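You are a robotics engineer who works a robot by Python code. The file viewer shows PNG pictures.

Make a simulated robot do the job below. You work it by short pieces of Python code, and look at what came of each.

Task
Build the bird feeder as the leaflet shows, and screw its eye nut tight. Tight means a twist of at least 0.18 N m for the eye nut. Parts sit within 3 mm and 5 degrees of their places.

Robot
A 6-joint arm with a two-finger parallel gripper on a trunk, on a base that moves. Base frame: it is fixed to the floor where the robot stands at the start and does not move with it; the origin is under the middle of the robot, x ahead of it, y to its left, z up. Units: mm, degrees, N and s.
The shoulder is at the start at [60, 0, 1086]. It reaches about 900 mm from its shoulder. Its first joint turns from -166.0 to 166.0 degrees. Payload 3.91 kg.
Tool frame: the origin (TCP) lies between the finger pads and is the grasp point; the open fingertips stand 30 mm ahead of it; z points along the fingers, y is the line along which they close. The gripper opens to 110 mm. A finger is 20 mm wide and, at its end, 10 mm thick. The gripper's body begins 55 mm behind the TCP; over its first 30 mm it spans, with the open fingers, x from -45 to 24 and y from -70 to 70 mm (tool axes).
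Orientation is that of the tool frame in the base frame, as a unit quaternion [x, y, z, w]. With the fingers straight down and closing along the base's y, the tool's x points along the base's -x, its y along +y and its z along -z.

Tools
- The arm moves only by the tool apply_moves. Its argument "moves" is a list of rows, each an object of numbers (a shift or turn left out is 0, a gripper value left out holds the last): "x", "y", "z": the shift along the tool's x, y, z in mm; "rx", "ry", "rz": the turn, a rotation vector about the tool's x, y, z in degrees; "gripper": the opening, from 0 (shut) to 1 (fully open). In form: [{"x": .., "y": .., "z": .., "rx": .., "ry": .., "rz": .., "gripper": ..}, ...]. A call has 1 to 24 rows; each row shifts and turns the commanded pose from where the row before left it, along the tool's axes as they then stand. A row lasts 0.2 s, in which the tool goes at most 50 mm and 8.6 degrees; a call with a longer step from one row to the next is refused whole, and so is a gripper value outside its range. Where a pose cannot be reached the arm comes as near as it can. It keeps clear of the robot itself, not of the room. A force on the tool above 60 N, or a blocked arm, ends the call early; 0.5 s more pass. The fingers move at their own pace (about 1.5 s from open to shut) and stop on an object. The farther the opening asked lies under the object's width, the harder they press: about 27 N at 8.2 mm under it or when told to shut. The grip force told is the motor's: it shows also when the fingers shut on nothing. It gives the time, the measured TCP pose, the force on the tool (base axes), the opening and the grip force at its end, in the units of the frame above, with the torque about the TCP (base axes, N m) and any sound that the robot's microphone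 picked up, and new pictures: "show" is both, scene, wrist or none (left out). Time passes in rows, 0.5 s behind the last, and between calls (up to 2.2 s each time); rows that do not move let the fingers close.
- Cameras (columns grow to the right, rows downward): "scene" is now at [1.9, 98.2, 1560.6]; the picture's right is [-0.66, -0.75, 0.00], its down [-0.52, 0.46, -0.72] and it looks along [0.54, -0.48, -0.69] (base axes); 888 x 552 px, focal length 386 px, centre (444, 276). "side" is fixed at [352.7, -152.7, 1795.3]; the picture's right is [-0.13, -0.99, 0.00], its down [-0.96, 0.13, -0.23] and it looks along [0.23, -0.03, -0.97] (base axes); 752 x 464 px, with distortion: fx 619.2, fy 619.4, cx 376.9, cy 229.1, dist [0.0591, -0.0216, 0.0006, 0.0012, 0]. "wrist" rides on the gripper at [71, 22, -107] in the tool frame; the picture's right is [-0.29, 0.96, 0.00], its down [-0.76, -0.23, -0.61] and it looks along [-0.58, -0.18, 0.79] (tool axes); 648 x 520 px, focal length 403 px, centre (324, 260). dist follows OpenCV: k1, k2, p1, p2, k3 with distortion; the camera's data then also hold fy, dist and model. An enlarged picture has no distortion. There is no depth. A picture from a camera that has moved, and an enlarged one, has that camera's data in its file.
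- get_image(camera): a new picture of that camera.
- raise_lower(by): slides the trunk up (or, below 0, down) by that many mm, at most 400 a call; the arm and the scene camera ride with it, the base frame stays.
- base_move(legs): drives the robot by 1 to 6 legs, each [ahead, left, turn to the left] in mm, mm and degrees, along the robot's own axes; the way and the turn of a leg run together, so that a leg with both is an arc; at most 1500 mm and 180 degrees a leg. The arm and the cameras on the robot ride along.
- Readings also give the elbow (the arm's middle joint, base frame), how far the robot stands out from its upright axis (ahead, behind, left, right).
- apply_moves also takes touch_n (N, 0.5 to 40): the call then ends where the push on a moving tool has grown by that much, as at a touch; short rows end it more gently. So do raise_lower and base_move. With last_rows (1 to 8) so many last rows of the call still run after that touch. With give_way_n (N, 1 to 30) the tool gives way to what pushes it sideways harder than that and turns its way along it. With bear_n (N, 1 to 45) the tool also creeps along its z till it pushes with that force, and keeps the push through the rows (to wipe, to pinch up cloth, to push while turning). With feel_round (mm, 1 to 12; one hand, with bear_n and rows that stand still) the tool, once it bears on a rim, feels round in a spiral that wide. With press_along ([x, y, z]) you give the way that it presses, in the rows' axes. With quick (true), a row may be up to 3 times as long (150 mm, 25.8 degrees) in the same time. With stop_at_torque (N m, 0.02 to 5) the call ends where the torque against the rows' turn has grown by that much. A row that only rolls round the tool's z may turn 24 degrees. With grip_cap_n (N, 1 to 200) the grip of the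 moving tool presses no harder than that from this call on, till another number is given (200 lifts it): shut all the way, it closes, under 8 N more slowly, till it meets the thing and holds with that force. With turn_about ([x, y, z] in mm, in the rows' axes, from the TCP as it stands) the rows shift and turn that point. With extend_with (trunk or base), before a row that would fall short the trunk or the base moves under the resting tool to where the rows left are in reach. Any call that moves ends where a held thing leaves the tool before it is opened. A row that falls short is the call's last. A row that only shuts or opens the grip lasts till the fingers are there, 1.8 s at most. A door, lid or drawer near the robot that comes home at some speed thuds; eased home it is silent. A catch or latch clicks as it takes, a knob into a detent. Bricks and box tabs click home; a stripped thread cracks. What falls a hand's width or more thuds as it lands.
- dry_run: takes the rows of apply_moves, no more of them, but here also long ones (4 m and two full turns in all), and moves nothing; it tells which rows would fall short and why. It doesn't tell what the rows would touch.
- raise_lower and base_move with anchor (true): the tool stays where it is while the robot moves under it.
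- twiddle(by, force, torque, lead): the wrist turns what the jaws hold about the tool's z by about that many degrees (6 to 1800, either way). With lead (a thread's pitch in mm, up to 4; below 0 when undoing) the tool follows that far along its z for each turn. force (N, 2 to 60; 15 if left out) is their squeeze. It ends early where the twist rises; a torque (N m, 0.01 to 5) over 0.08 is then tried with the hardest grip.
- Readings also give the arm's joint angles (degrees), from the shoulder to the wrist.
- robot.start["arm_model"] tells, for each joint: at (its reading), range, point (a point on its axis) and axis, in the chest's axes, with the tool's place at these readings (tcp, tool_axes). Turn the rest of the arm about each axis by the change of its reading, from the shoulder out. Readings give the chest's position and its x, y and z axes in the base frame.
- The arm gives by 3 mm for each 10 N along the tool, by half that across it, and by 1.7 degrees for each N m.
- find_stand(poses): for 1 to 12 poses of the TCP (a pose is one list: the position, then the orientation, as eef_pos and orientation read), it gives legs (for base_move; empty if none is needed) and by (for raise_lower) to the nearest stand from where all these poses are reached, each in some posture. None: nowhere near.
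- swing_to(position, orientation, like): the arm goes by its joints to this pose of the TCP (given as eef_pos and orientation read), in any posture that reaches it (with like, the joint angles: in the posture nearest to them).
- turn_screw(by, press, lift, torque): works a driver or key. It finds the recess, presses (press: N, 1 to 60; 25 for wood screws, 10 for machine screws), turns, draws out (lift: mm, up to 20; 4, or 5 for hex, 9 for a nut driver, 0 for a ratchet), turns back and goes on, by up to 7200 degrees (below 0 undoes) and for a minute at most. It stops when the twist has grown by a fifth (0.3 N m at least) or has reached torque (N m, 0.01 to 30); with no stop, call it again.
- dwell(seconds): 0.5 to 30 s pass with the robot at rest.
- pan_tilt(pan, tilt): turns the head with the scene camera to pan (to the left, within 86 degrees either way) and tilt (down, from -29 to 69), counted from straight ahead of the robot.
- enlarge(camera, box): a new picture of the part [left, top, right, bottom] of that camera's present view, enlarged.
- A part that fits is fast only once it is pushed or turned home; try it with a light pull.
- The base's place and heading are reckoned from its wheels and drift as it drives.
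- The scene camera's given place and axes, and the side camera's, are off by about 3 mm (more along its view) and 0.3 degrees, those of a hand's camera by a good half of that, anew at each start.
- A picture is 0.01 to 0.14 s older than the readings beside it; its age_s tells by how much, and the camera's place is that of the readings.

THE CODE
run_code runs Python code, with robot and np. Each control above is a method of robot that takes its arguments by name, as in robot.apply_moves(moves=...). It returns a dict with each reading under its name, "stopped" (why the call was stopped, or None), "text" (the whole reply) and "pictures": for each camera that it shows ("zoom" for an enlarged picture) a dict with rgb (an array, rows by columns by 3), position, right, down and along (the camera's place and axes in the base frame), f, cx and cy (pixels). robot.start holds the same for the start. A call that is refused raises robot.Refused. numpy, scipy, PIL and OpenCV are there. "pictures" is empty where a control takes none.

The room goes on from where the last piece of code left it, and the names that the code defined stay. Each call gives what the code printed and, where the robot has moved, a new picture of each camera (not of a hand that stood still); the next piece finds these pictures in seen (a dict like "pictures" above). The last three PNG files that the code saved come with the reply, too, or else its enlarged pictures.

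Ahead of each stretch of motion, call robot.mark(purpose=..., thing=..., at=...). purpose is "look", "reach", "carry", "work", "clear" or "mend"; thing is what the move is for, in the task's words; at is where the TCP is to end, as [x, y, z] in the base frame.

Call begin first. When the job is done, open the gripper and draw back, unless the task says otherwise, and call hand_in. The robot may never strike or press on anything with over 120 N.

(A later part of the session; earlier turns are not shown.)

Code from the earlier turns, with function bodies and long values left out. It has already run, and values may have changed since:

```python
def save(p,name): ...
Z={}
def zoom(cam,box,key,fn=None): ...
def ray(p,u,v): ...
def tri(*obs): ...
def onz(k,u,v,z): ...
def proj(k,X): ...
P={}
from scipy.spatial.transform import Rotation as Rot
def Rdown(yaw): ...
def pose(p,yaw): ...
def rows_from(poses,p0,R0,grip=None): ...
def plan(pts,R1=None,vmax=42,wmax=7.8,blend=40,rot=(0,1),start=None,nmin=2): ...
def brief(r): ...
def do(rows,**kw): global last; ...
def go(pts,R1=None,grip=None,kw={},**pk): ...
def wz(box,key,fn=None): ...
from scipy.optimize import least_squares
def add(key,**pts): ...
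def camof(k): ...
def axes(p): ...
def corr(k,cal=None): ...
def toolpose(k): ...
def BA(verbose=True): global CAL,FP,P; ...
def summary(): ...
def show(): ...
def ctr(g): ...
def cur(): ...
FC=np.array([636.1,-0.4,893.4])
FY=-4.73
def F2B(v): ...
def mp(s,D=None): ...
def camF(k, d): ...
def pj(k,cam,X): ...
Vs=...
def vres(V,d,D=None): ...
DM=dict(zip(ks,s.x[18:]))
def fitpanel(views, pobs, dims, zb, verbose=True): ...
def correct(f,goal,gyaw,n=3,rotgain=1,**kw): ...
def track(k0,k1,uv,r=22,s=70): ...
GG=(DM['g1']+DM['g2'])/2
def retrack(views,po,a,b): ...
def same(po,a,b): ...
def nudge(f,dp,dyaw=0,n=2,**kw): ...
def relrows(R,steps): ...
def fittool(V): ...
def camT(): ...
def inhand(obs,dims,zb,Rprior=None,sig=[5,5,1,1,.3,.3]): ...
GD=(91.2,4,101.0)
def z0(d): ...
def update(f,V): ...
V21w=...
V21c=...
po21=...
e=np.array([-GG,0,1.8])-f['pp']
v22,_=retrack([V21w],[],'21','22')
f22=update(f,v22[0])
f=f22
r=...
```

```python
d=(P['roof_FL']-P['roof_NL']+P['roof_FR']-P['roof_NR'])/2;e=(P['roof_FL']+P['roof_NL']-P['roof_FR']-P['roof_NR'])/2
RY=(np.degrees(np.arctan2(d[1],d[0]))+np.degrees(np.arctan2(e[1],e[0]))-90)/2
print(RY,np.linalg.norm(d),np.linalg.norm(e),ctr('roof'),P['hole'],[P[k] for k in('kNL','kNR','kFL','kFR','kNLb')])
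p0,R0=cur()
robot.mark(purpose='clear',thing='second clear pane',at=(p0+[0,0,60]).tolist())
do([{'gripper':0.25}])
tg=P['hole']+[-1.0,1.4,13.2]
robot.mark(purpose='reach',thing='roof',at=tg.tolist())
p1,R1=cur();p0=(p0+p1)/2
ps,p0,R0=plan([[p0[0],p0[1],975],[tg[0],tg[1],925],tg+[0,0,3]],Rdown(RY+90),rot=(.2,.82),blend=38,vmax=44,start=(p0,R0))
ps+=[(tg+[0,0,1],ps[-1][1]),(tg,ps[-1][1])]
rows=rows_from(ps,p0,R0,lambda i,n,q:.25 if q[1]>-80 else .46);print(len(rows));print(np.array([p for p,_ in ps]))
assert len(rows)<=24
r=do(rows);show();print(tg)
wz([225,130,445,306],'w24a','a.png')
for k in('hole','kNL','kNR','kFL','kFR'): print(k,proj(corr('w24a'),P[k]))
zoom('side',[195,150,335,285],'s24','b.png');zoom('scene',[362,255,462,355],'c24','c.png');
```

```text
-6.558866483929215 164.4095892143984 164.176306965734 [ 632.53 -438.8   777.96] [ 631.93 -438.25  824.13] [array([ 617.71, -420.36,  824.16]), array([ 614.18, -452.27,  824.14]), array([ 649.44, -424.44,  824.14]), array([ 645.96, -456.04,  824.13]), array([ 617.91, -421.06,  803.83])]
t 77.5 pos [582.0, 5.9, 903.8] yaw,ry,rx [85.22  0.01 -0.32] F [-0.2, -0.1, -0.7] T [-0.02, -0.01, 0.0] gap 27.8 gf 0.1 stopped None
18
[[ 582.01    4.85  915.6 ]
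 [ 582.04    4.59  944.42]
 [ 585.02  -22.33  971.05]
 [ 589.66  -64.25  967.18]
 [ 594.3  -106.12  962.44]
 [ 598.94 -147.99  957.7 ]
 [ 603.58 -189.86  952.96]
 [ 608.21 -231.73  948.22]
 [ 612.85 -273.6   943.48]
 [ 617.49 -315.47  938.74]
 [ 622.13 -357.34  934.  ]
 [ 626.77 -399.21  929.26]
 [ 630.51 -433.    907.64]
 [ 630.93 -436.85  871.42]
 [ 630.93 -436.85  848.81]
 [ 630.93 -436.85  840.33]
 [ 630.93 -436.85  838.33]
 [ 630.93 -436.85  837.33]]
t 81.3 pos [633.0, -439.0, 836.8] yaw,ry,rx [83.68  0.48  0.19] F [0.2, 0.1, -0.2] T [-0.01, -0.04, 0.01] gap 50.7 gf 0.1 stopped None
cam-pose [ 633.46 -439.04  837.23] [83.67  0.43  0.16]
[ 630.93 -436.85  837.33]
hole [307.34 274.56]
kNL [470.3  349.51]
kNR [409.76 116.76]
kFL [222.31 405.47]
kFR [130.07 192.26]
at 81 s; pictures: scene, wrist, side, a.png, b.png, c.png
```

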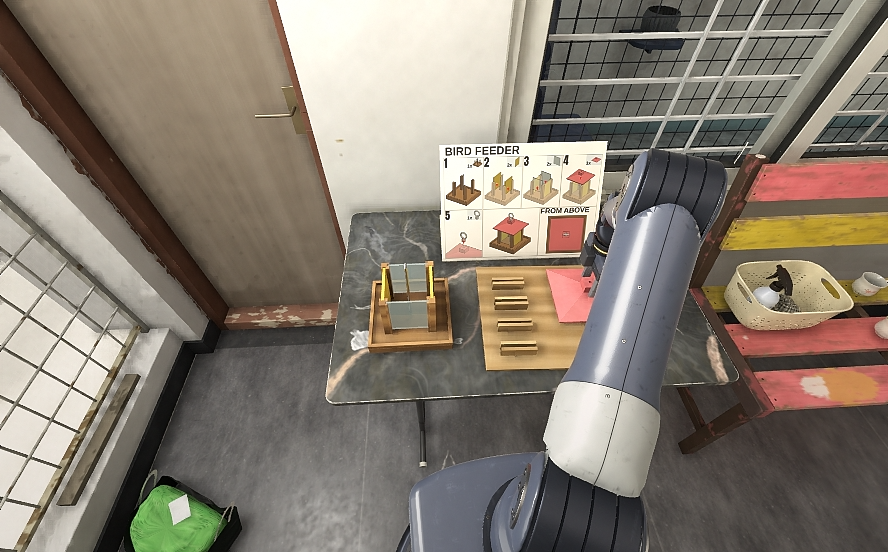

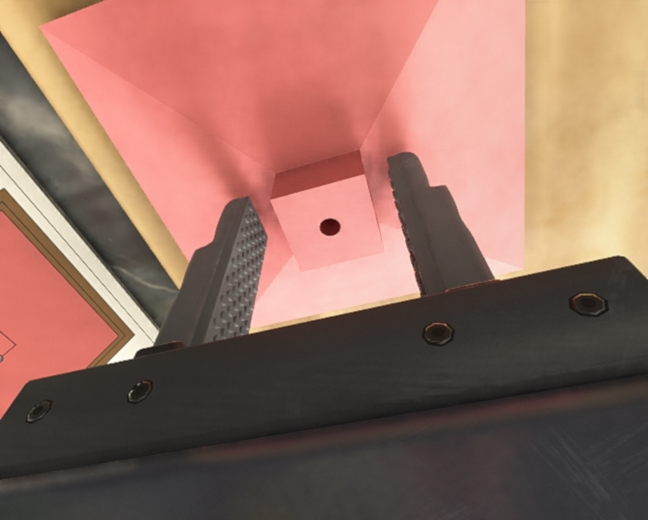

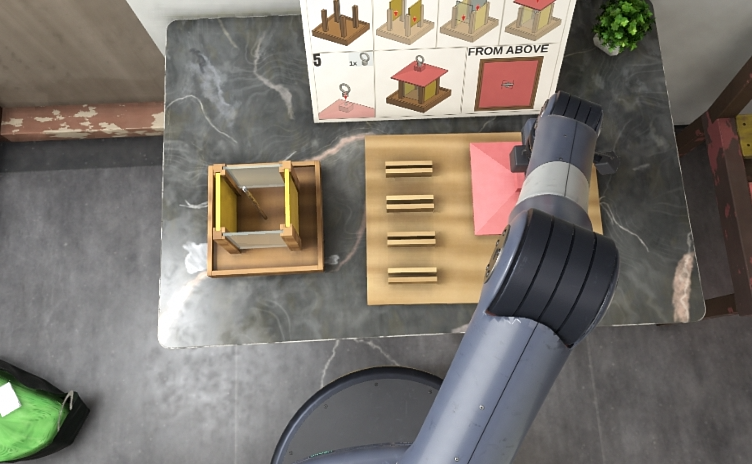

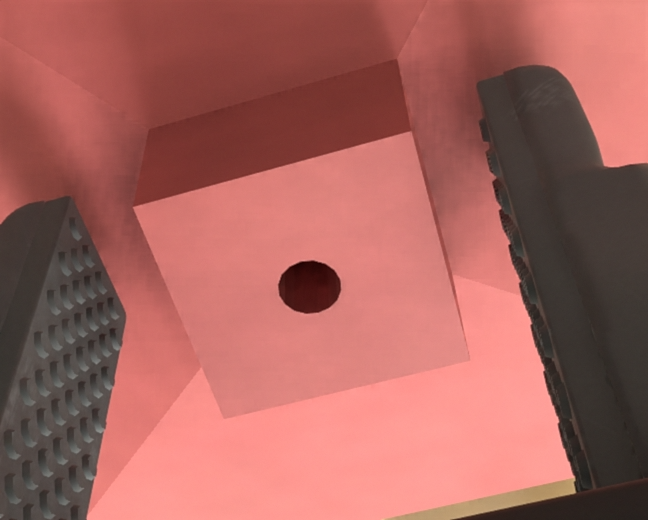

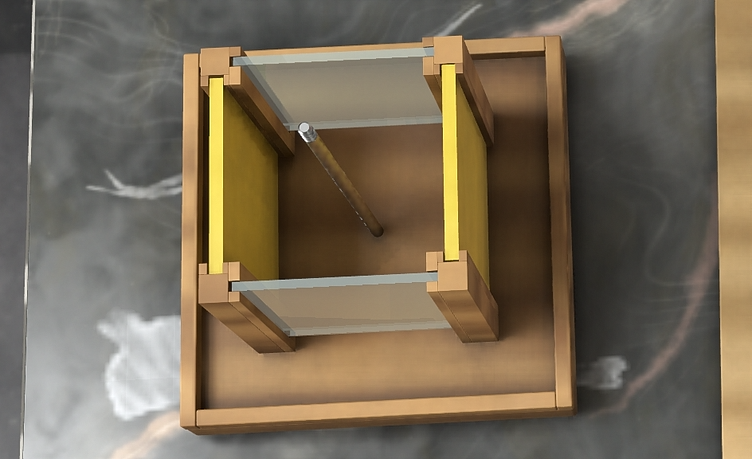

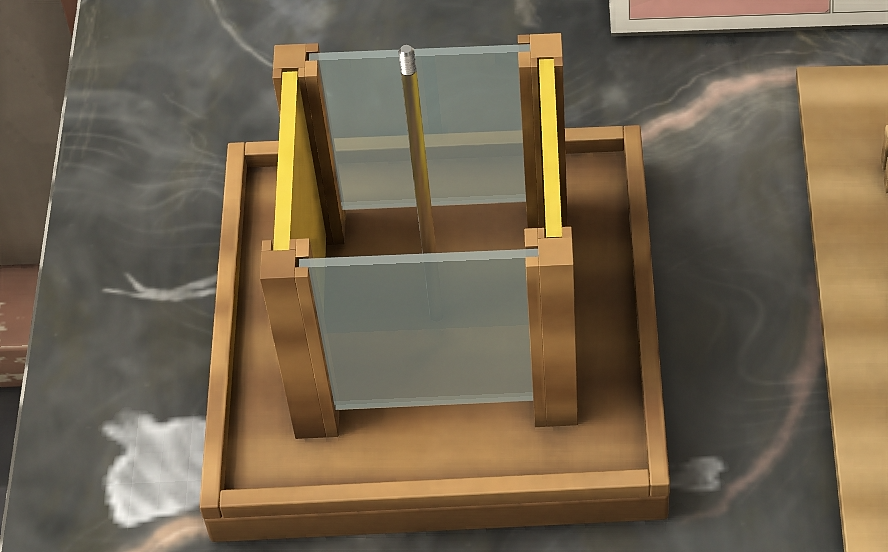

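```python
Z['w24']=seen['wrist']
K=16.1;RW=82.15
def roofhand(obs,Rprior=None,sig=[5,5,2,.3,.3,.5]):
    cam=camT();pr=np.r_[0,0,13,np.zeros(3) if Rprior is None else Rprior.as_rotvec(degrees=True)]
    def res(q):
        R=Rot.from_rotvec(np.radians(q[3:]));return np.concatenate([pj(k,cam,q[:3]+R.apply(c))-uv for k,c,uv in obs]+[(q-pr)/sig])
    s=least_squares(res,pr);print('q',s.x,'prior',pr,'res',s.fun);return s.x
p0,R0=cur()
q=roofhand([('w24a',(K,-K,0),(133,207)),('w24a',(K,K,0),(412,131)),('w24a',(-K,K,0),(469,360)),('w24a',(-K,-K,0),(224,418)),('w24a',(0,0,0),(309.5,287)),('w24a',(K,-K,20),(149,129)),('w24a',(K,K,20),(397,58)),('w24',(RW,-RW,46.1),(41,26)),('w24',(-RW,RW,46.1),(524,271))],R0.inv()*Rdown(RY+90))
row=dict(x=float(q[0]*.3),y=float((q[1]+.25)*.3),rx=float(q[3]*.2),ry=float(q[4]*.2),rz=float(q[5]*.3))
r=do([row,dict(row,gripper=.38),{'gripper':0}]);show()
wz([225,130,445,306],'w25a','a.png');
```

```text
q [-2.39  1.69 13.62  0.44  0.05  0.25] prior [ 0.    0.   13.    0.45  0.11  0.22] res [-0.42 -0.79 -0.6  -0.42  1.14  0.75 -0.49  0.8  -0.16  0.14 -0.07 -0.21  0.62  0.56  0.94 -0.15 -1.16 -2.64 -0.48  0.34  0.31 -0.03 -0.2   0.06]
t 82.3 pos [632.5, -437.5, 836.9] yaw,ry,rx [83.51 -0.09  0.08] F [-0.7, 0.4, 0.2] T [0.0, -0.03, -0.02] gap 31.8 gf 27.0 stopped None
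cam-pose [ 631.86 -437.37  836.87] [83.49  0.    0.11]
at 82 s; pictures: scene, wrist, side, a.png
```

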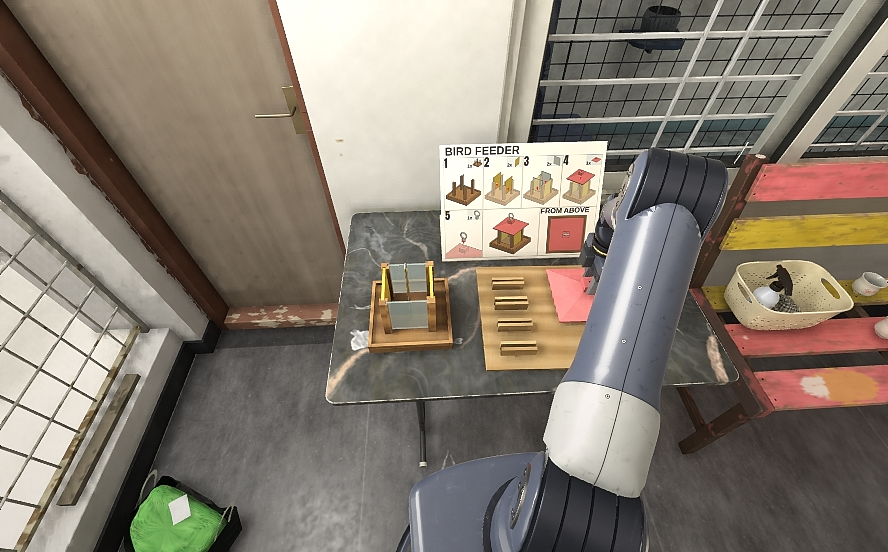

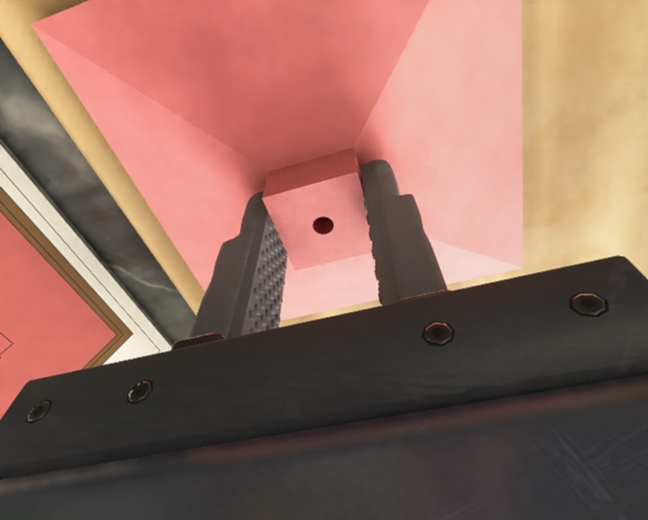

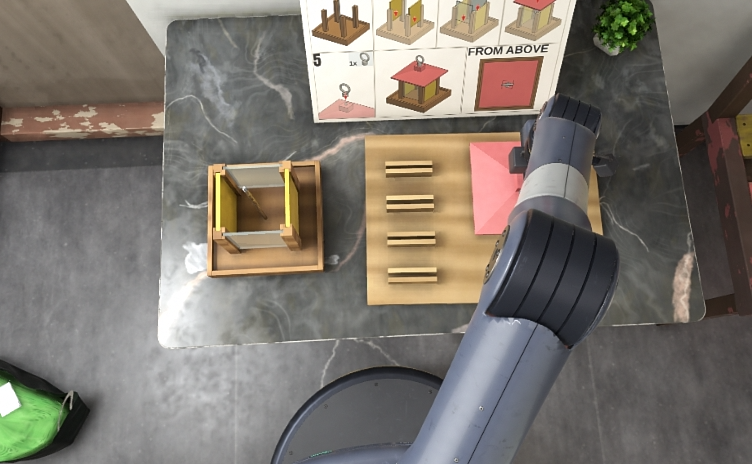

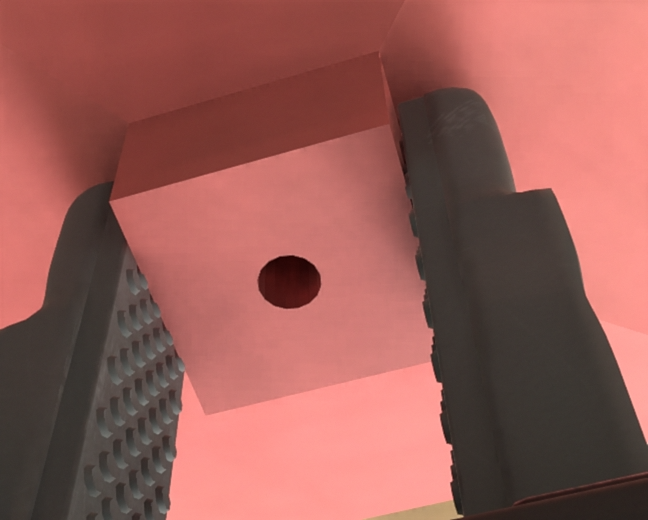

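```python
Z['w25']=seen['wrist']
p0,R0=cur()
qr=roofhand([('w25a',(K,-K,0),(110,202)),('w25a',(K,K,0),(391,124)),('w25a',(-K,-K,0),(205,414)),('w25a',(0,0,0),(289.5,282)),('w25a',(K,-K,20),(129,124)),('w25a',(K,K,20),(379,51)),('w25',(RW,-RW,46.1),(33,23))],R0.inv()*Rdown(RY+90))
R1=Rdown(FY+90);o=R1.apply([qr[0],qr[1],0])
tg=F2B([-1.4,.5,DM['rod']+6+56+qr[2]])-o
robot.mark(purpose='carry',thing='roof',at=(F2B([0,0,50+qr[2]])).tolist())
ps,p0,R0=plan([[p0[0],p0[1],930],[634,-190,1052],[tg[0],tg[1],1052],tg+[0,0,3]],R1,rot=(.2,.8),blend=60,vmax=34,start=(p0,R0))
ps+=[(tg+[0,0,1],ps[-1][1]),(tg,ps[-1][1])]
rows=rows_from(ps,p0,R0);print(len(rows));print(np.array([p for p,_ in ps]))
assert len(rows)<=24
r=do(rows);show();print(tg)
wz([225,130,445,306],'w26a','a.png')
zoom('side',[175,130,345,290],'s26','b.png');zoom('scene',[350,215,465,355],'c26','c.png');
```

```text
q [-0.72 -0.23 13.01  0.21  0.3   0.03] prior [ 0.    0.   13.    0.01  0.11  0.05] res [ 0.11 -0.83 -0.9   0.17  0.45  0.96  0.15  0.36  0.31 -1.06  0.03  0.38 -0.03  0.2  -0.14 -0.05  0.01  0.67  0.62 -0.04]
21
[[ 631.86 -437.37  846.32]
 [ 631.86 -437.37  869.27]
 [ 631.88 -434.69  902.77]
 [ 632.02 -418.15  931.78]
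 [ 632.25 -391.52  952.28]
 [ 632.51 -361.38  967.47]
 [ 632.78 -331.11  982.4 ]
 [ 633.04 -300.84  997.33]
 [ 633.3  -270.57 1012.26]
 [ 633.56 -240.27 1027.12]
 [ 633.8  -208.94 1039.6 ]
 [ 633.98 -176.24 1047.84]
 [ 634.11 -142.73 1051.67]
 [ 634.2  -108.99 1052.  ]
 [ 634.28  -75.23 1052.  ]
 [ 634.36  -41.48 1051.69]
 [ 634.43  -12.4  1048.88]
 [ 634.46   -0.48 1038.54]
 [ 634.46   -0.48 1031.79]
 [ 634.46   -0.48 1029.79]
 [ 634.46   -0.48 1028.79]]
t 86.7 pos [634.6, 1.4, 1027.6] yaw,ry,rx [85.38  0.01 -0.16] F [0.2, -0.5, -1.8] T [0.0, -0.01, -0.03] gap 31.4 gf 26.7 stopped None
cam-pose [ 634.09    1.52 1028.11] [85.3  -0.   -0.11]
[ 634.46   -0.48 1028.79]
at 87 s; pictures: scene, wrist, side, a.png, b.png, c.png
```

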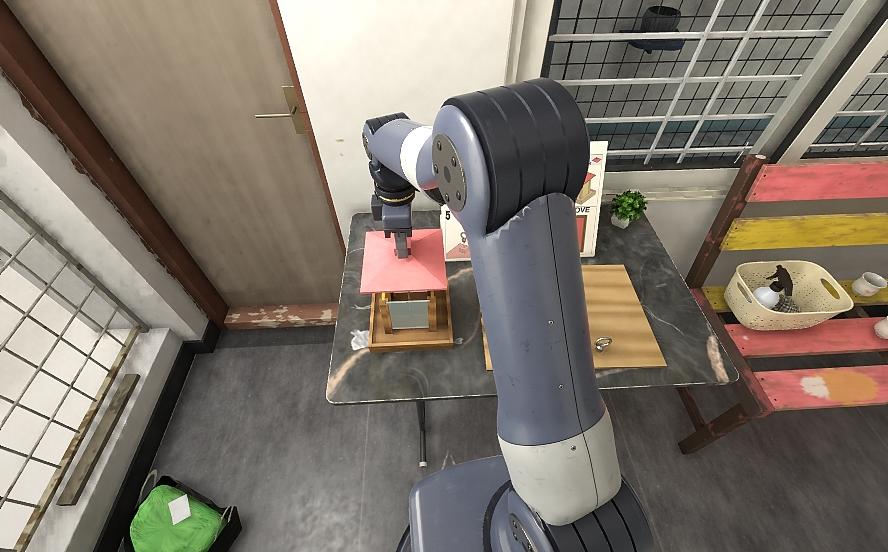

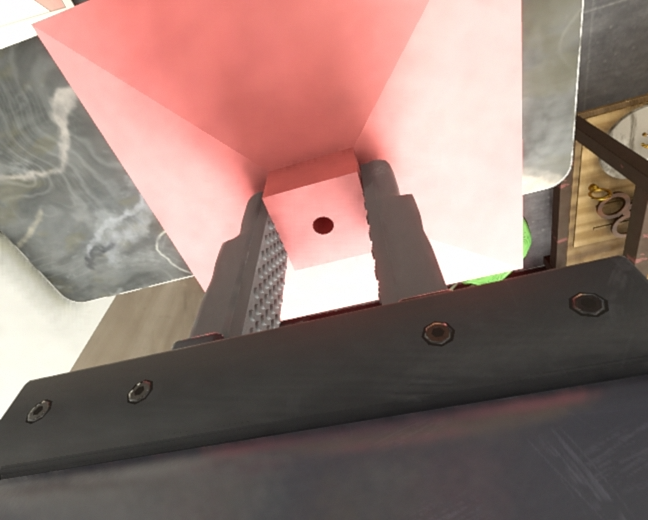

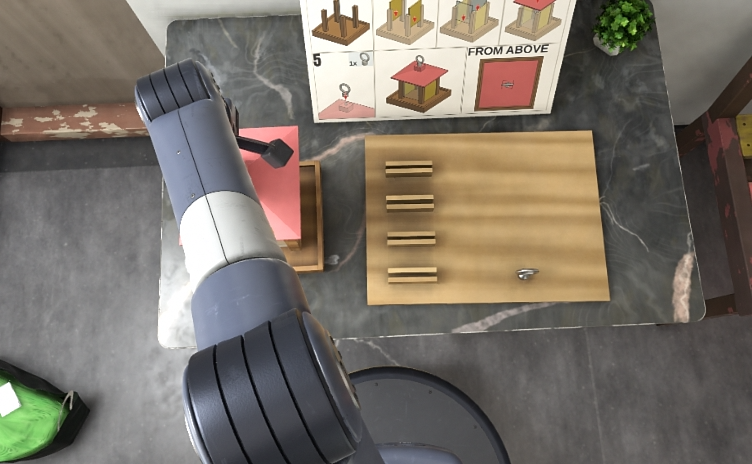

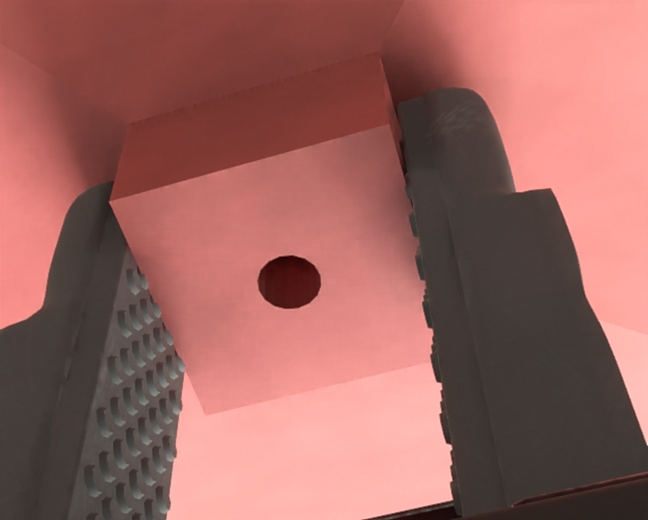

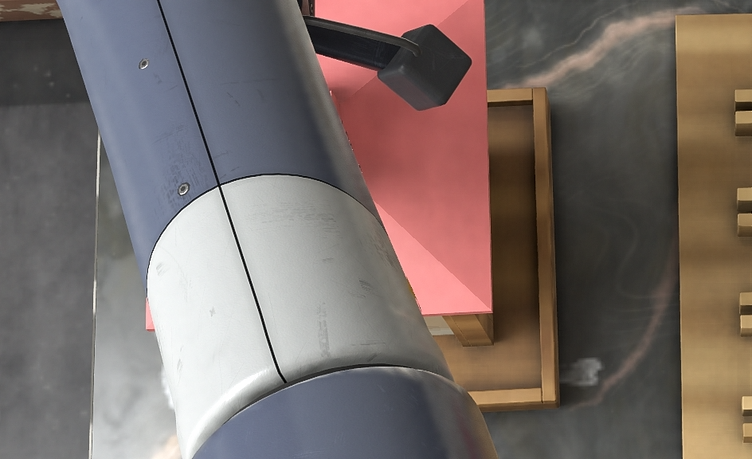

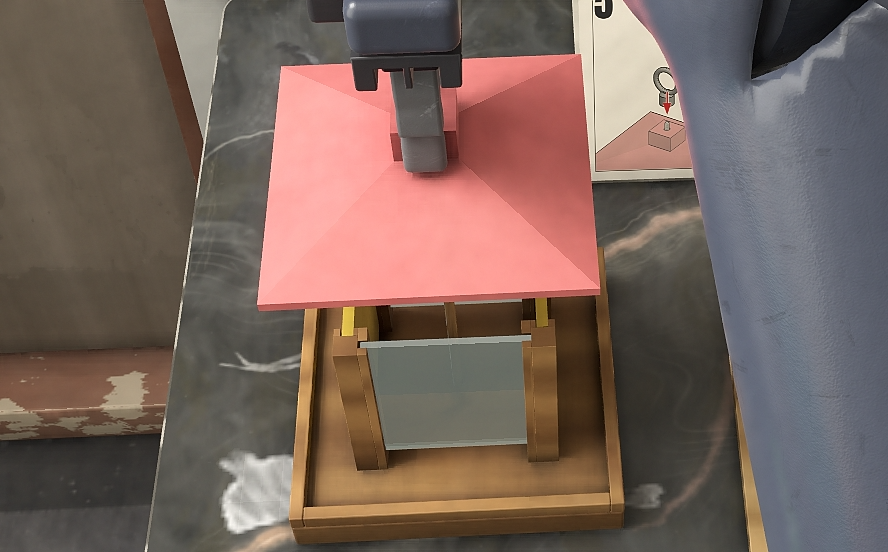

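```python
zoom('side',[255,118,335,250],'s26b','a.png');zoom('scene',[355,275,455,338],'c26b','b.png');zoom('scene',[355,222,455,285],'c26c','c.png');
```

```text
at 87 s; pictures: a.png, b.png, c.png
```

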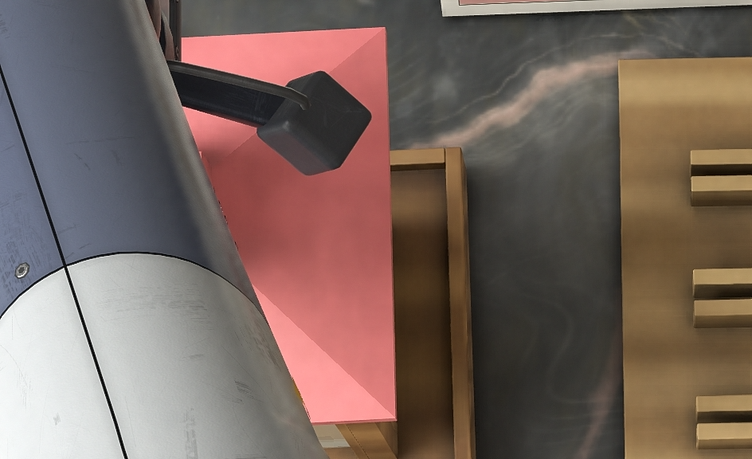

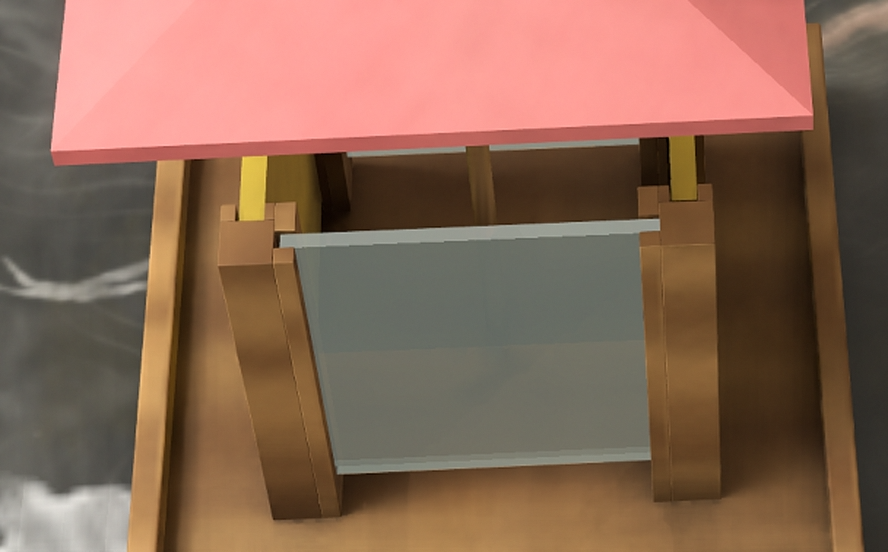

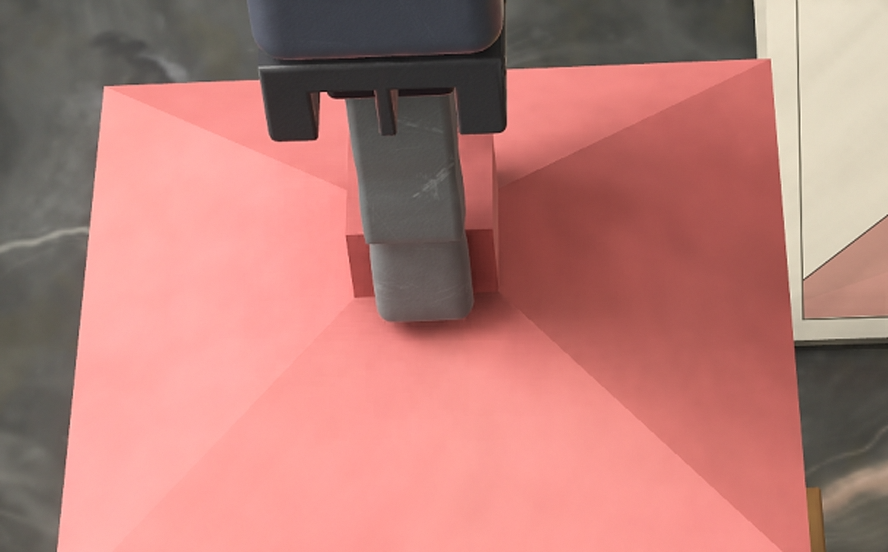

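```python
V26c=[('c26b',z0({'-e,o':(220,206),'-o,o':(218,266),'-o,e':(293,262),'-e,e':(296,201),'-o,-e':(640,247),'-o,-o':(714,243),'-e,-o':(711,183),'-e,-e':(638,187),'-o,o,-H':(273,520),'-o,-o,-H':(721,498),'-o,e,-H':(340,517),'-o,-e,-H':(654,502)}))]
ro=[(0,'c26b',(-RW,RW,10),(51,152)),(0,'c26b',(-RW,-RW,10),(812,115)),(0,'c26c',(RW,RW,10),(104,86)),(0,'c26c',(RW,-RW,10),(770,58)),(0,'c26c',(-K,K,56.1),(346,235)),(0,'c26c',(-K,-K,56.1),(493,228)),(0,'c26c',(-K,K,36),(355,298)),(0,'c26c',(-K,-K,36),(498,292)),
(1,'s26b',(RW,-RW,10),(385.5,27)),(1,'s26b',(-RW,-RW,10),(395,418)),(1,'s26',(-RW,RW,10),(146,327))]
def fitroof(views,ro,z):
    n=len(views)
    def res(x):
        out=[vres(V,x[6*i:6*i+6]) for i,V in enumerate(views)];q=x[6*n:];R=Rot.from_rotvec(np.radians(q[3:]));cams=[camF(V[0][0],x[6*i:6*i+6]) for i,V in enumerate(views)]
        out+=[pj(k,cams[i],q[:3]+R.apply(c))-uv for i,k,c,uv in ro];out.append((q-[0,0,z,0,0,0])/[9,9,1.5,.5,.5,1]);return np.concatenate(out)
    s=least_squares(res,np.r_[np.zeros(6*n),0,0,z,0,0,0]);print('roof bottom hole',s.x[-6:],'res',s.fun[-6-2*len(ro):],np.abs(s.fun).max());return s.x[-6:]
rq=fitroof([V26c,Vs],ro,65.5)
p0,R0=cur();print('by readings',Rot.from_euler('z',-FY,degrees=True).apply(p0+R0.apply([qr[0],qr[1],69])-FC)+[1.4,-.5,0])
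```

```text
roof bottom hole [ 0.46  1.74 66.34 -0.09 -0.38  0.08] res [ 1.25  0.58 -0.16  2.07  0.87  0.15 -0.25  0.92 -0.97 -0.65 -0.37  0.05 -0.9  -1.39  0.66 -1.66 -0.72 -0.03 -0.03 -0.82  0.71  1.09  0.05  0.19
  0.56 -0.17 -0.77  0.08] 2.074778758310174
by readings [-0.52  1.83 65.71]
at 87 s; pictures: none, as the robot has not moved
```

```python
RF=Rot.from_euler('z',-FY,degrees=True)*R0
r=do(relrows(RF,[[-.05,-.7,-2],[-.05,-.55,-2],[0,0,-1],[0,0,-1],[0,0,-1],[0,0,-1.2],[0,0,-1.8],[0,0,-2],[0,0,-2]]),touch_n=3)
if r['stopped'] is None:
    r=do(relrows(RF,[[0,0,-8.2]]*6+[[0,0,-1.5]]*9),touch_n=5)
print(r['text'])
wz([225,130,445,306],'w27a','a.png')
zoom('side',[255,130,335,262],'s27b','b.png');zoom('scene',[350,235,465,355],'c27','c.png');
```

```text
t 89.1 pos [633.3, 0.6, 1013.8] yaw,ry,rx [85.38  0.01 -0.16] F [-0.9, -0.7, -1.7] T [0.03, 0.02, 0.0] gap 31.4 gf 27.4 stopped None
t 93.3 pos [633.2, 1.2, 957.2] yaw,ry,rx [85.22 -0.08  0.08] F [1.2, 0.1, -1.1] T [0.05, 0.03, -0.02] gap 31.4 gf 26.9 stopped stopped in row 15: the force on the tool changed by as much as was asked; the commanded pose now lies on the row's line, as far along as the tool got
time: 93.3
eef_pos: [633.2, 1.2, 957.2]
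orientation: [-0.677, 0.736, 0.0, 0.001]
wrist_force: [1.2, 0.1, -1.1]
wrist_torque: [0.05, 0.03, -0.02]
finger_gap: 31.4
grasp_force: 26.9
joint angles: [-16.5, 45.8, 0.0, 75.2, 0.1, 58.9, -68.9]
elbow: [370.7, -79.7, 1362.0]
joints allow a turn about the tool's z of: [240.0, -100.0]
trunk travel left (down, up): [-526.0, 64.0]
robot x, y, heading: [84.1, -149.4, 0.0]
stands out: [611.0, 296.0, 296.0, 296.0]
chest position: [81.2, -147.0, 1085.9]
chest axes: [[1.0, 0.002, -0.0009], [-0.002, 1.0, -0.0008], [0.0009, 0.0008, 1.0]]
head pan, tilt: [-7.9, 50.1]
stopped in row 15: the force on the tool changed by as much as was asked; the commanded pose now lies on the row's line, as far along as the tool got
at 93 s; pictures: scene, wrist, side, a.png, b.png, c.png
```

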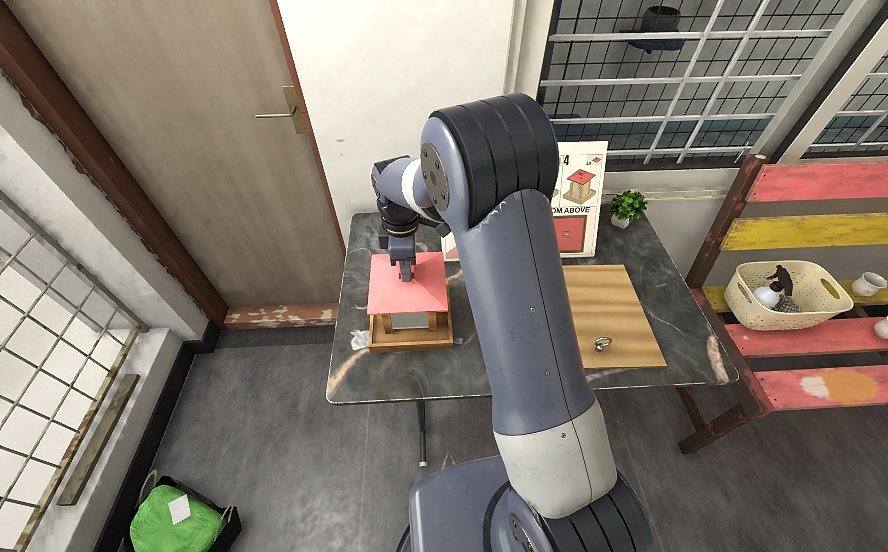

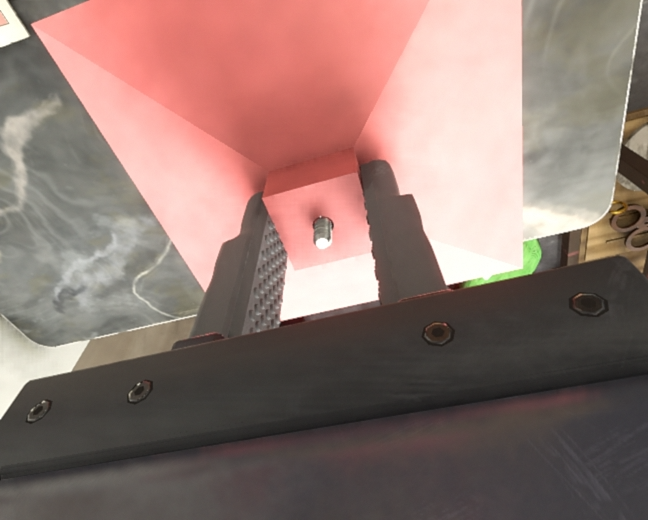

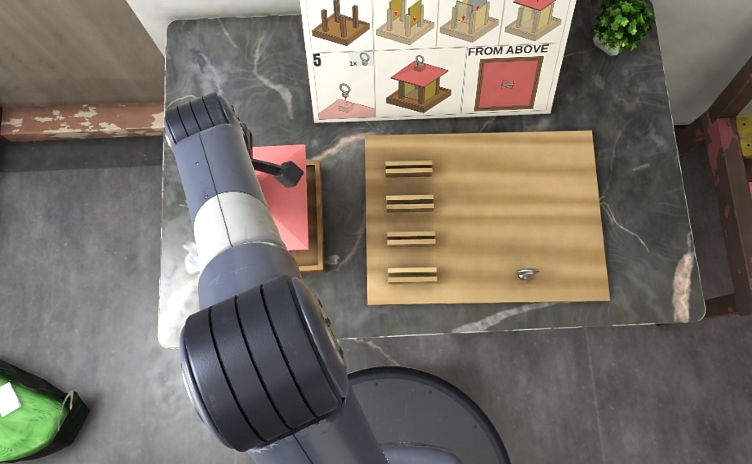

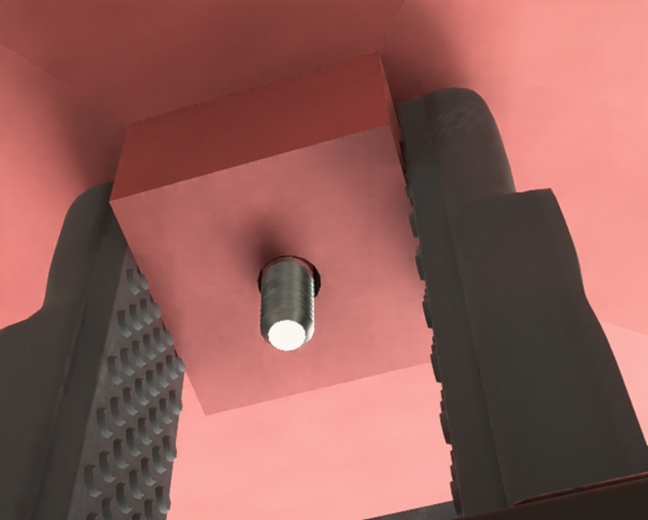

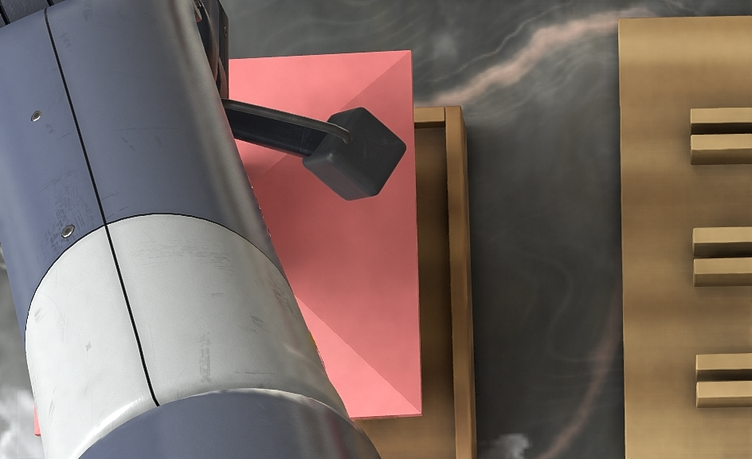

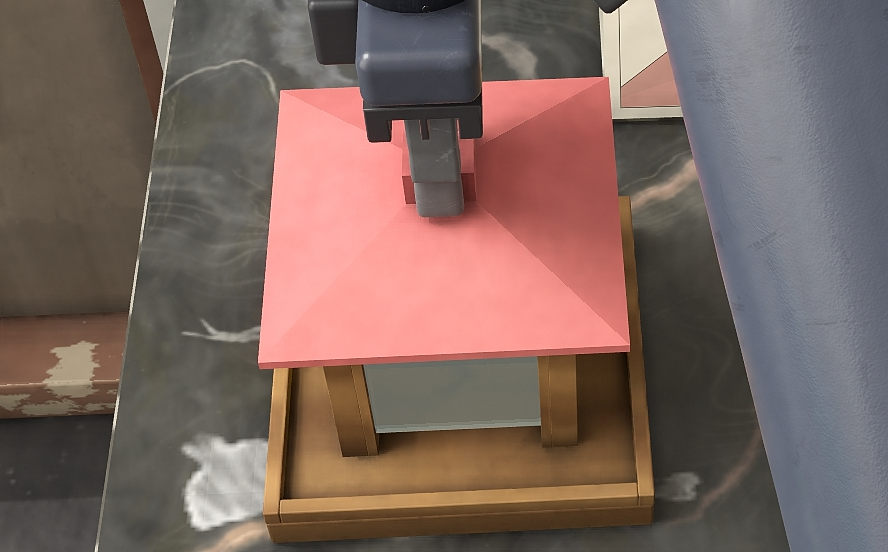

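```python
def ctri(*obs): return tri(*[(corr(k),u,v) for k,u,v in obs])
print('ring c',ctri(('s_nut',373,207),('w_nut',321,310),('w2_nut',319,329),('c2_nut',459,237)))
print('collar top',ctri(('s_nut',335,235),('w2_nut',290,233),('c2_nut',415,310),('w_nut',331,216)))
# torus fit from outline points
SIL={'s_nut':[(207,215),(538,202),(400,160),(260,176),(500,168),(450,245)],
'w2_nut':[(122,345),(515,316),(320,446),(200,424),(450,401),(180,338),(455,310),(320,382),(320,276),(160,277),(450,232)],
'c2_nut':[(316,262),(600,216),(490,160),(400,180),(490,201),(360,262),(555,222),(430,289),(520,297)],
'w_nut':[(185,330),(455,285),(295,409),(228,325),(413,288),(300,367),(330,254)]}
th=np.linspace(0,2*np.pi,720)
def torus_res(cams,sil,c,R,Rm,rt):
    pts=c+R.apply(np.c_[Rm*np.cos(th),0*th,Rm*np.sin(th)]);out=[]
    for k,l in sil.items():
        for u,v in l:
            o,d=ray(cams[k],u,v);e=pts-o;out.append(np.linalg.norm(e-np.outer(e@d,d),axis=1).min()-rt)
    return np.array(out)
cams={k:corr(k) for k in SIL}
def rs(x):
    return np.concatenate([torus_res(cams,{k:SIL[k]},x[:3]+x[6+3*i:9+3*i],Rdown(x[3]),x[4],x[5])/.15 for i,k in enumerate(SIL)]+[x[6:]/.8])
s=least_squares(rs,np.r_[482.3,-415.6,802,85,16.3,3.4,np.zeros(12)],loss='soft_l1');print(s.x,np.abs(s.fun).max())
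NUT=s.x[:6]
for k,rp in(('s_nut',74),('w2_nut',90),('c2_nut',66)):
    p=corr(k);print(k,rp/p['f']*((P['nut_cone']-p['position'])@p['along']))
```

```text
ring c (array([ 482.66, -415.62,  800.53]), [0.3, 0.2, 0.33, 0.26])
collar top (array([ 482.68, -415.79,  780.57]), [0.21, 0.17, 0.17, 0.15])
[ 482.87 -415.8   799.42   83.6    15.94    2.8     0.06   -0.1     0.11    0.      0.31   -0.3    -0.14   -0.21    0.1     0.08    0.02    0.07] 10.156489162342561
s_nut 8.754115129927733
w2_nut 8.914321407785675
c2_nut 9.260484479112284
at 93 s; pictures: none, as the robot has not moved
```

```python
p0,R0=cur();ROD=p0+R0.apply([qr[0],qr[1],0]);print('rod by readings',ROD)
robot.mark(purpose='clear',thing='roof',at=(p0+[0,0,50]).tolist())
do([{'gripper':0.42}])
tg=np.array([482.0,-414.0,818.2])
robot.mark(purpose='reach',thing='eye nut',at=tg.tolist())
p1,R1=cur();p0=(p0+p1)/2
ps,p0,R0=plan([[p0[0],p0[1],1025],[tg[0],tg[1],925],tg+[0,0,3]],Rdown(83.6),rot=(.2,.82),blend=34,vmax=42,start=(p0,R0))
ps+=[(tg+[0,0,1],ps[-1][1]),(tg,ps[-1][1])]
rows=rows_from(ps,p0,R0,lambda i,n,q:.42 if q[1]>-80 else .25);print(len(rows));print(np.array([p for p,_ in ps]))
assert len(rows)<=24
r=do(rows);show();print(tg)
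wz([215,95,445,280],'w28a','a.png')
zoom('side',[185,135,335,285],'s28','b.png');zoom('scene',[355,240,465,355],'c28','c.png');
```

```text
rod by readings [633.93   0.74 957.21]
t 93.9 pos [633.0, 1.0, 957.4] yaw,ry,rx [85.22 -0.08  0.08] F [-0.2, 0.4, 0.2] T [-0.02, 0.01, 0.0] gap 46.3 gf 0.0 stopped None
19
[[ 633.51   -0.05  968.81]
 [ 633.42   -0.29  996.71]
 [ 623.81  -26.57 1018.35]
 [ 610.03  -64.2  1009.5 ]
 [ 596.28 -101.78 1000.42]
 [ 582.52 -139.37  991.34]
 [ 568.76 -176.95  982.26]
 [ 555.01 -214.54  973.19]
 [ 541.25 -252.12  964.11]
 [ 527.49 -289.71  955.03]
 [ 513.74 -327.29  945.95]
 [ 499.98 -364.87  936.87]
 [ 486.74 -401.04  923.81]
 [ 482.   -414.    886.86]
 [ 482.   -414.    851.3 ]
 [ 482.   -414.    829.41]
 [ 482.   -414.    821.2 ]
 [ 482.   -414.    819.2 ]
 [ 482.   -414.    818.2 ]]
t 98.0 pos [482.0, -414.2, 818.9] yaw,ry,rx [83.51  0.   -0.  ] F [-0.1, 0.3, 0.8] T [0.01, 0.0, 0.04] gap 27.4 gf 0.0 stopped None
cam-pose [ 482.32 -414.02  818.92] [83.47  0.02  0.03]
[ 482.  -414.   818.2]
at 98 s; pictures: scene, wrist, side, a.png, b.png, c.png
```

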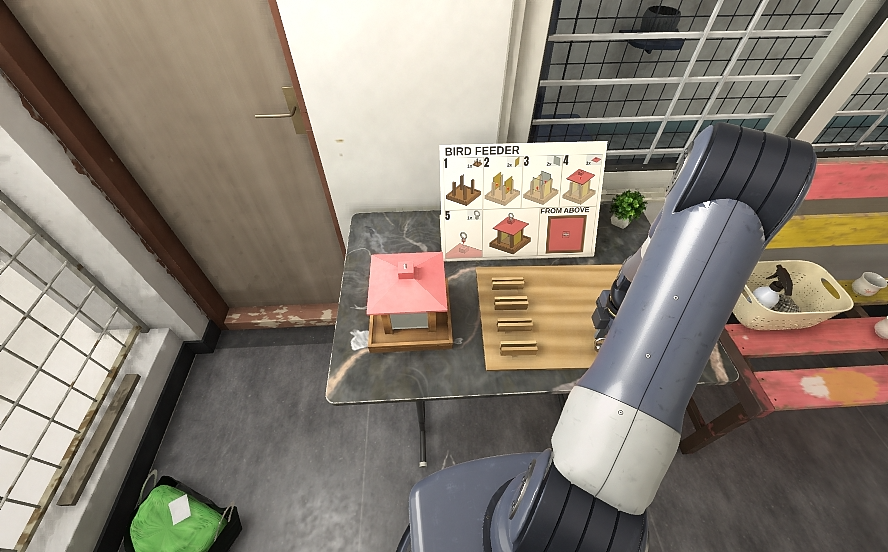

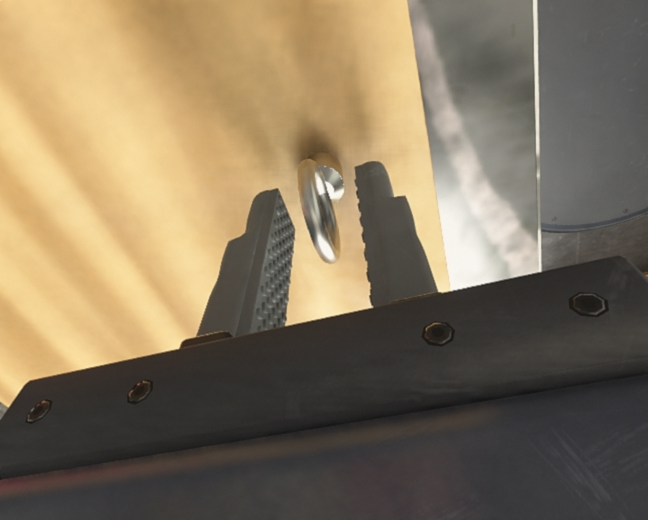

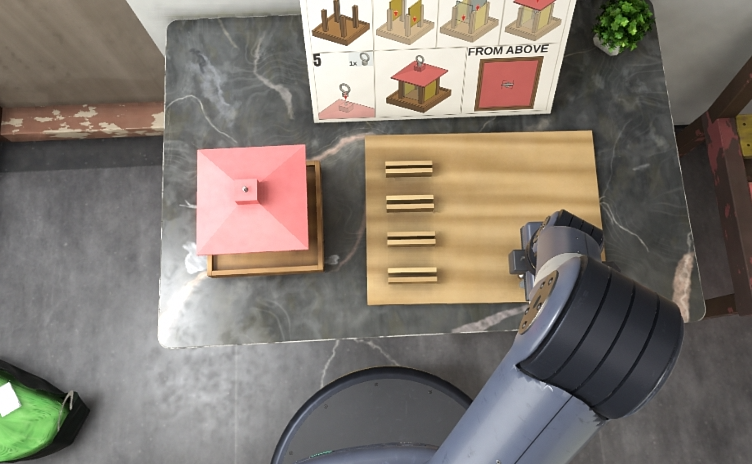

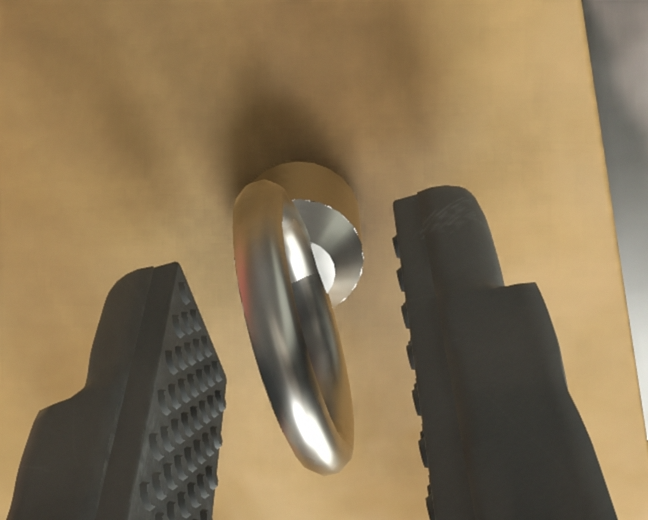

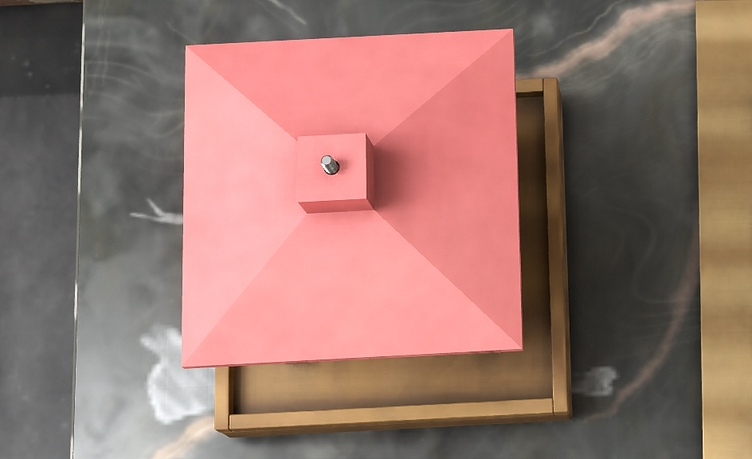

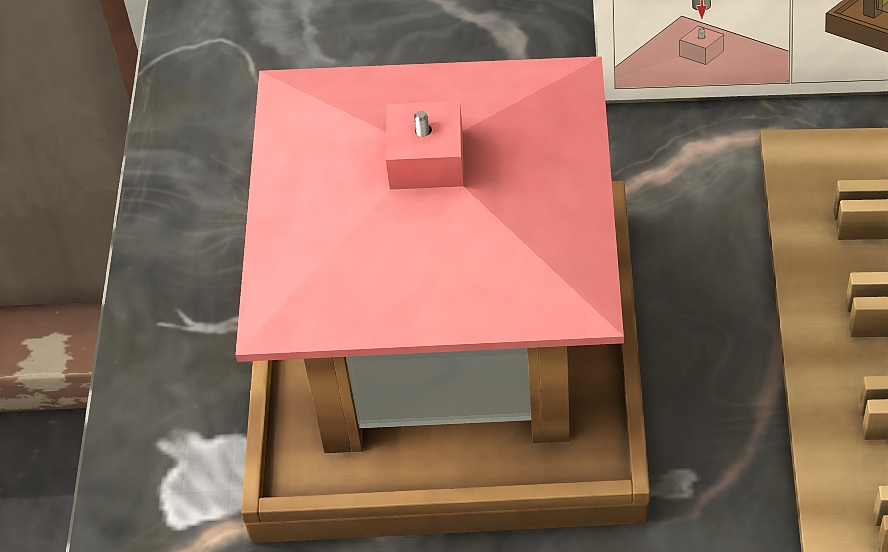

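```python
V28c=[('c28',{'-o,o,-H':(325,453),'-o,-o,-H':(569,441),'-o,e,-H':(362,451),'-o,-e,-H':(532,443)})]
ro=[(0,'c28',(-RW,RW,10),(236,355)),(0,'c28',(-RW,-RW,10),(623,337)),(0,'c28',(RW,RW,10),(259,71)),(0,'c28',(RW,-RW,10),(601,56)),(0,'c28',(-K,K,56.1),(386,159)),(0,'c28',(-K,-K,56.1),(462,156)),
(1,'s28',(RW,-RW,10),(513,28)),(1,'s28',(-RW,-RW,10),(522,348)),(1,'s28',(-RW,RW,10),(182,366)),(1,'s28',(RW,RW,10),(186,45)),(1,'s28',(-K,K,56.1),(298,202)),(1,'s28',(-K,-K,56.1),(367,198))]
fitroof([V28c,Vs],ro,-6)
wz([255,145,385,270],'w28b','a.png');
```

```text
roof bottom hole [ 0.01 -0.54 -5.3   0.28 -0.31  0.17] res [ 0.38 -0.05  0.25 -0.14  0.51 -0.62  0.1   0.58 -0.21  0.17 -1.   -0.02 -0.31  0.58  0.42 -0.13  0.43  0.03 -0.1   0.22 -0.15 -0.45 -0.25 -0.04
  0.   -0.06  0.46  0.55 -0.62  0.17] 1.7586621417560764
at 98 s; pictures: a.png
```

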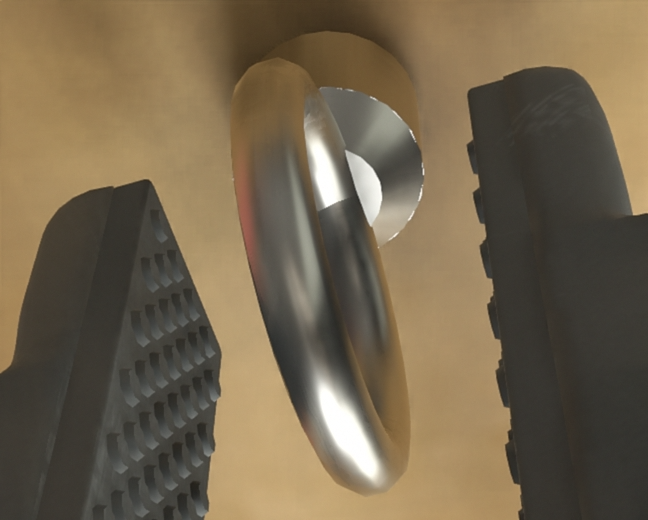

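```python
def camTd(k):
    o,A=camT();p=Z[k];return dict(position=o,right=A[:,0],down=A[:,1],along=A[:,2],f=p['f'],cx=p['cx'],cy=p['cy'])
def circ_res(cam,pts,c,n,r):
    out=[]
    for u,v in pts:
        o,d=ray(cam,u,v);X=o+d*((c-o)@n)/(d@n);out.append(np.linalg.norm(X-c)-r)
    return np.array(out)
N28=dict(bot=[(328,31),(365,38),(400,66),(290,40)],col=[(335,88),(375,98),(410,128),(423,170),(412,215),(385,244)],cone=[(352,153),(375,172),(382,198),(375,220)],tor=[(275,58),(232,105),(232,170),(253,280),(285,385),(325,470),(368,494),(405,470),(409,420),(393,305),(350,165),(310,75),(305,120),(318,212),(345,320)])
def nutres(k,N,q,dm):
    cam=camTd(k);R=Rot.from_rotvec(np.radians(q[3:]));n=R.apply([0,0,1]);c=q[:3];rc,h1,r2,h2,hc,Rm,rt=dm
    return np.concatenate([circ_res(cam,N.get('bot',[]),c,n,rc),circ_res(cam,N.get('col',[]),c-n*h1,n,rc),circ_res(cam,N.get('cone',[]),c-n*h2,n,r2),torus_res({k:cam},{k:N.get('tor',[])},c-n*hc,R,Rm,rt)])/.12
pr=np.r_[0,0,50.5,0,0,0,9,12.4,4.7,16.8,31.8,16,2.9]
s=least_squares(lambda x:np.r_[nutres('w28b',N28,x[:6],x[6:]),(x-pr)/[5,5,.5,.2,.2,5,.3,.7,.5,1,.7,.3,.2]],pr,loss='soft_l1');print(s.x,s.fun)
ND=s.x[6:];qn=s.x[:6]
```

```text
[ 1.46 -0.4  50.41 -0.44  0.02 -1.19  8.88 12.81  4.89 16.87 31.47 16.46  2.45] [  0.39  -0.33  -2.5    0.61  -0.1    0.35   0.28  -0.91  -0.33   0.97  -0.02   0.1   -0.07   0.08  -0.25  -1.06   0.02   0.35   1.26   2.99  -0.41
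  -0.09  -0.49   1.58   0.39   3.15 -17.29  -5.53  -2.82   0.29  -0.08  -0.18  -2.19   0.12  -0.24  -0.41   0.59   0.37   0.07  -0.47   1.52  -2.27]
at 98 s; pictures: none, as the robot has not moved
```

```python
N28['tor']=N28['tor'][:12]
s=least_squares(lambda x:np.r_[nutres('w28b',N28,x[:6],x[6:]),(x-pr)/[5,5,.5,.2,.2,5,.3,.7,.5,1,.7,.3,.2]],pr,loss='soft_l1');print(s.x,s.fun)
ND=s.x[6:];qn=s.x[:6]
assert abs(qn[0]-1.4)<.7 and abs(qn[5])<3
row=dict(x=float(qn[0]*.42),z=.25,rz=float(qn[5]*.45))
r=do([row,dict(row,gripper=.15),{'gripper':0}]);show()
wz([255,145,385,270],'w29b','a.png');
```

```text
[ 1.36 -0.7  50.52  0.04 -0.01 -0.03  8.99 12.77  4.99 16.84 31.52 15.93  2.89] [ 0.42  0.39 -1.24 -0.22 -0.46  0.36  0.6  -0.5  -0.22  0.5  -0.15  0.24  0.08 -0.03 -0.03 -0.27  0.28 -0.11 -0.23  0.66 -0.51  0.38 -0.44  1.25
 -1.62  0.38  0.27 -0.14  0.04  0.22 -0.03 -0.01 -0.04  0.53  0.58  0.04 -0.4  -0.23 -0.03]
t 99.1 pos [480.7, -415.1, 818.3] yaw,ry,rx [83.51  0.   -0.  ] F [0.9, 0.2, 1.0] T [0.01, -0.02, 0.02] gap 5.6 gf 27.0 stopped None
cam-pose [ 481.27 -415.43  818.25] [83.47  0.03 -0.03]
at 99 s; pictures: scene, wrist, side, a.png
```

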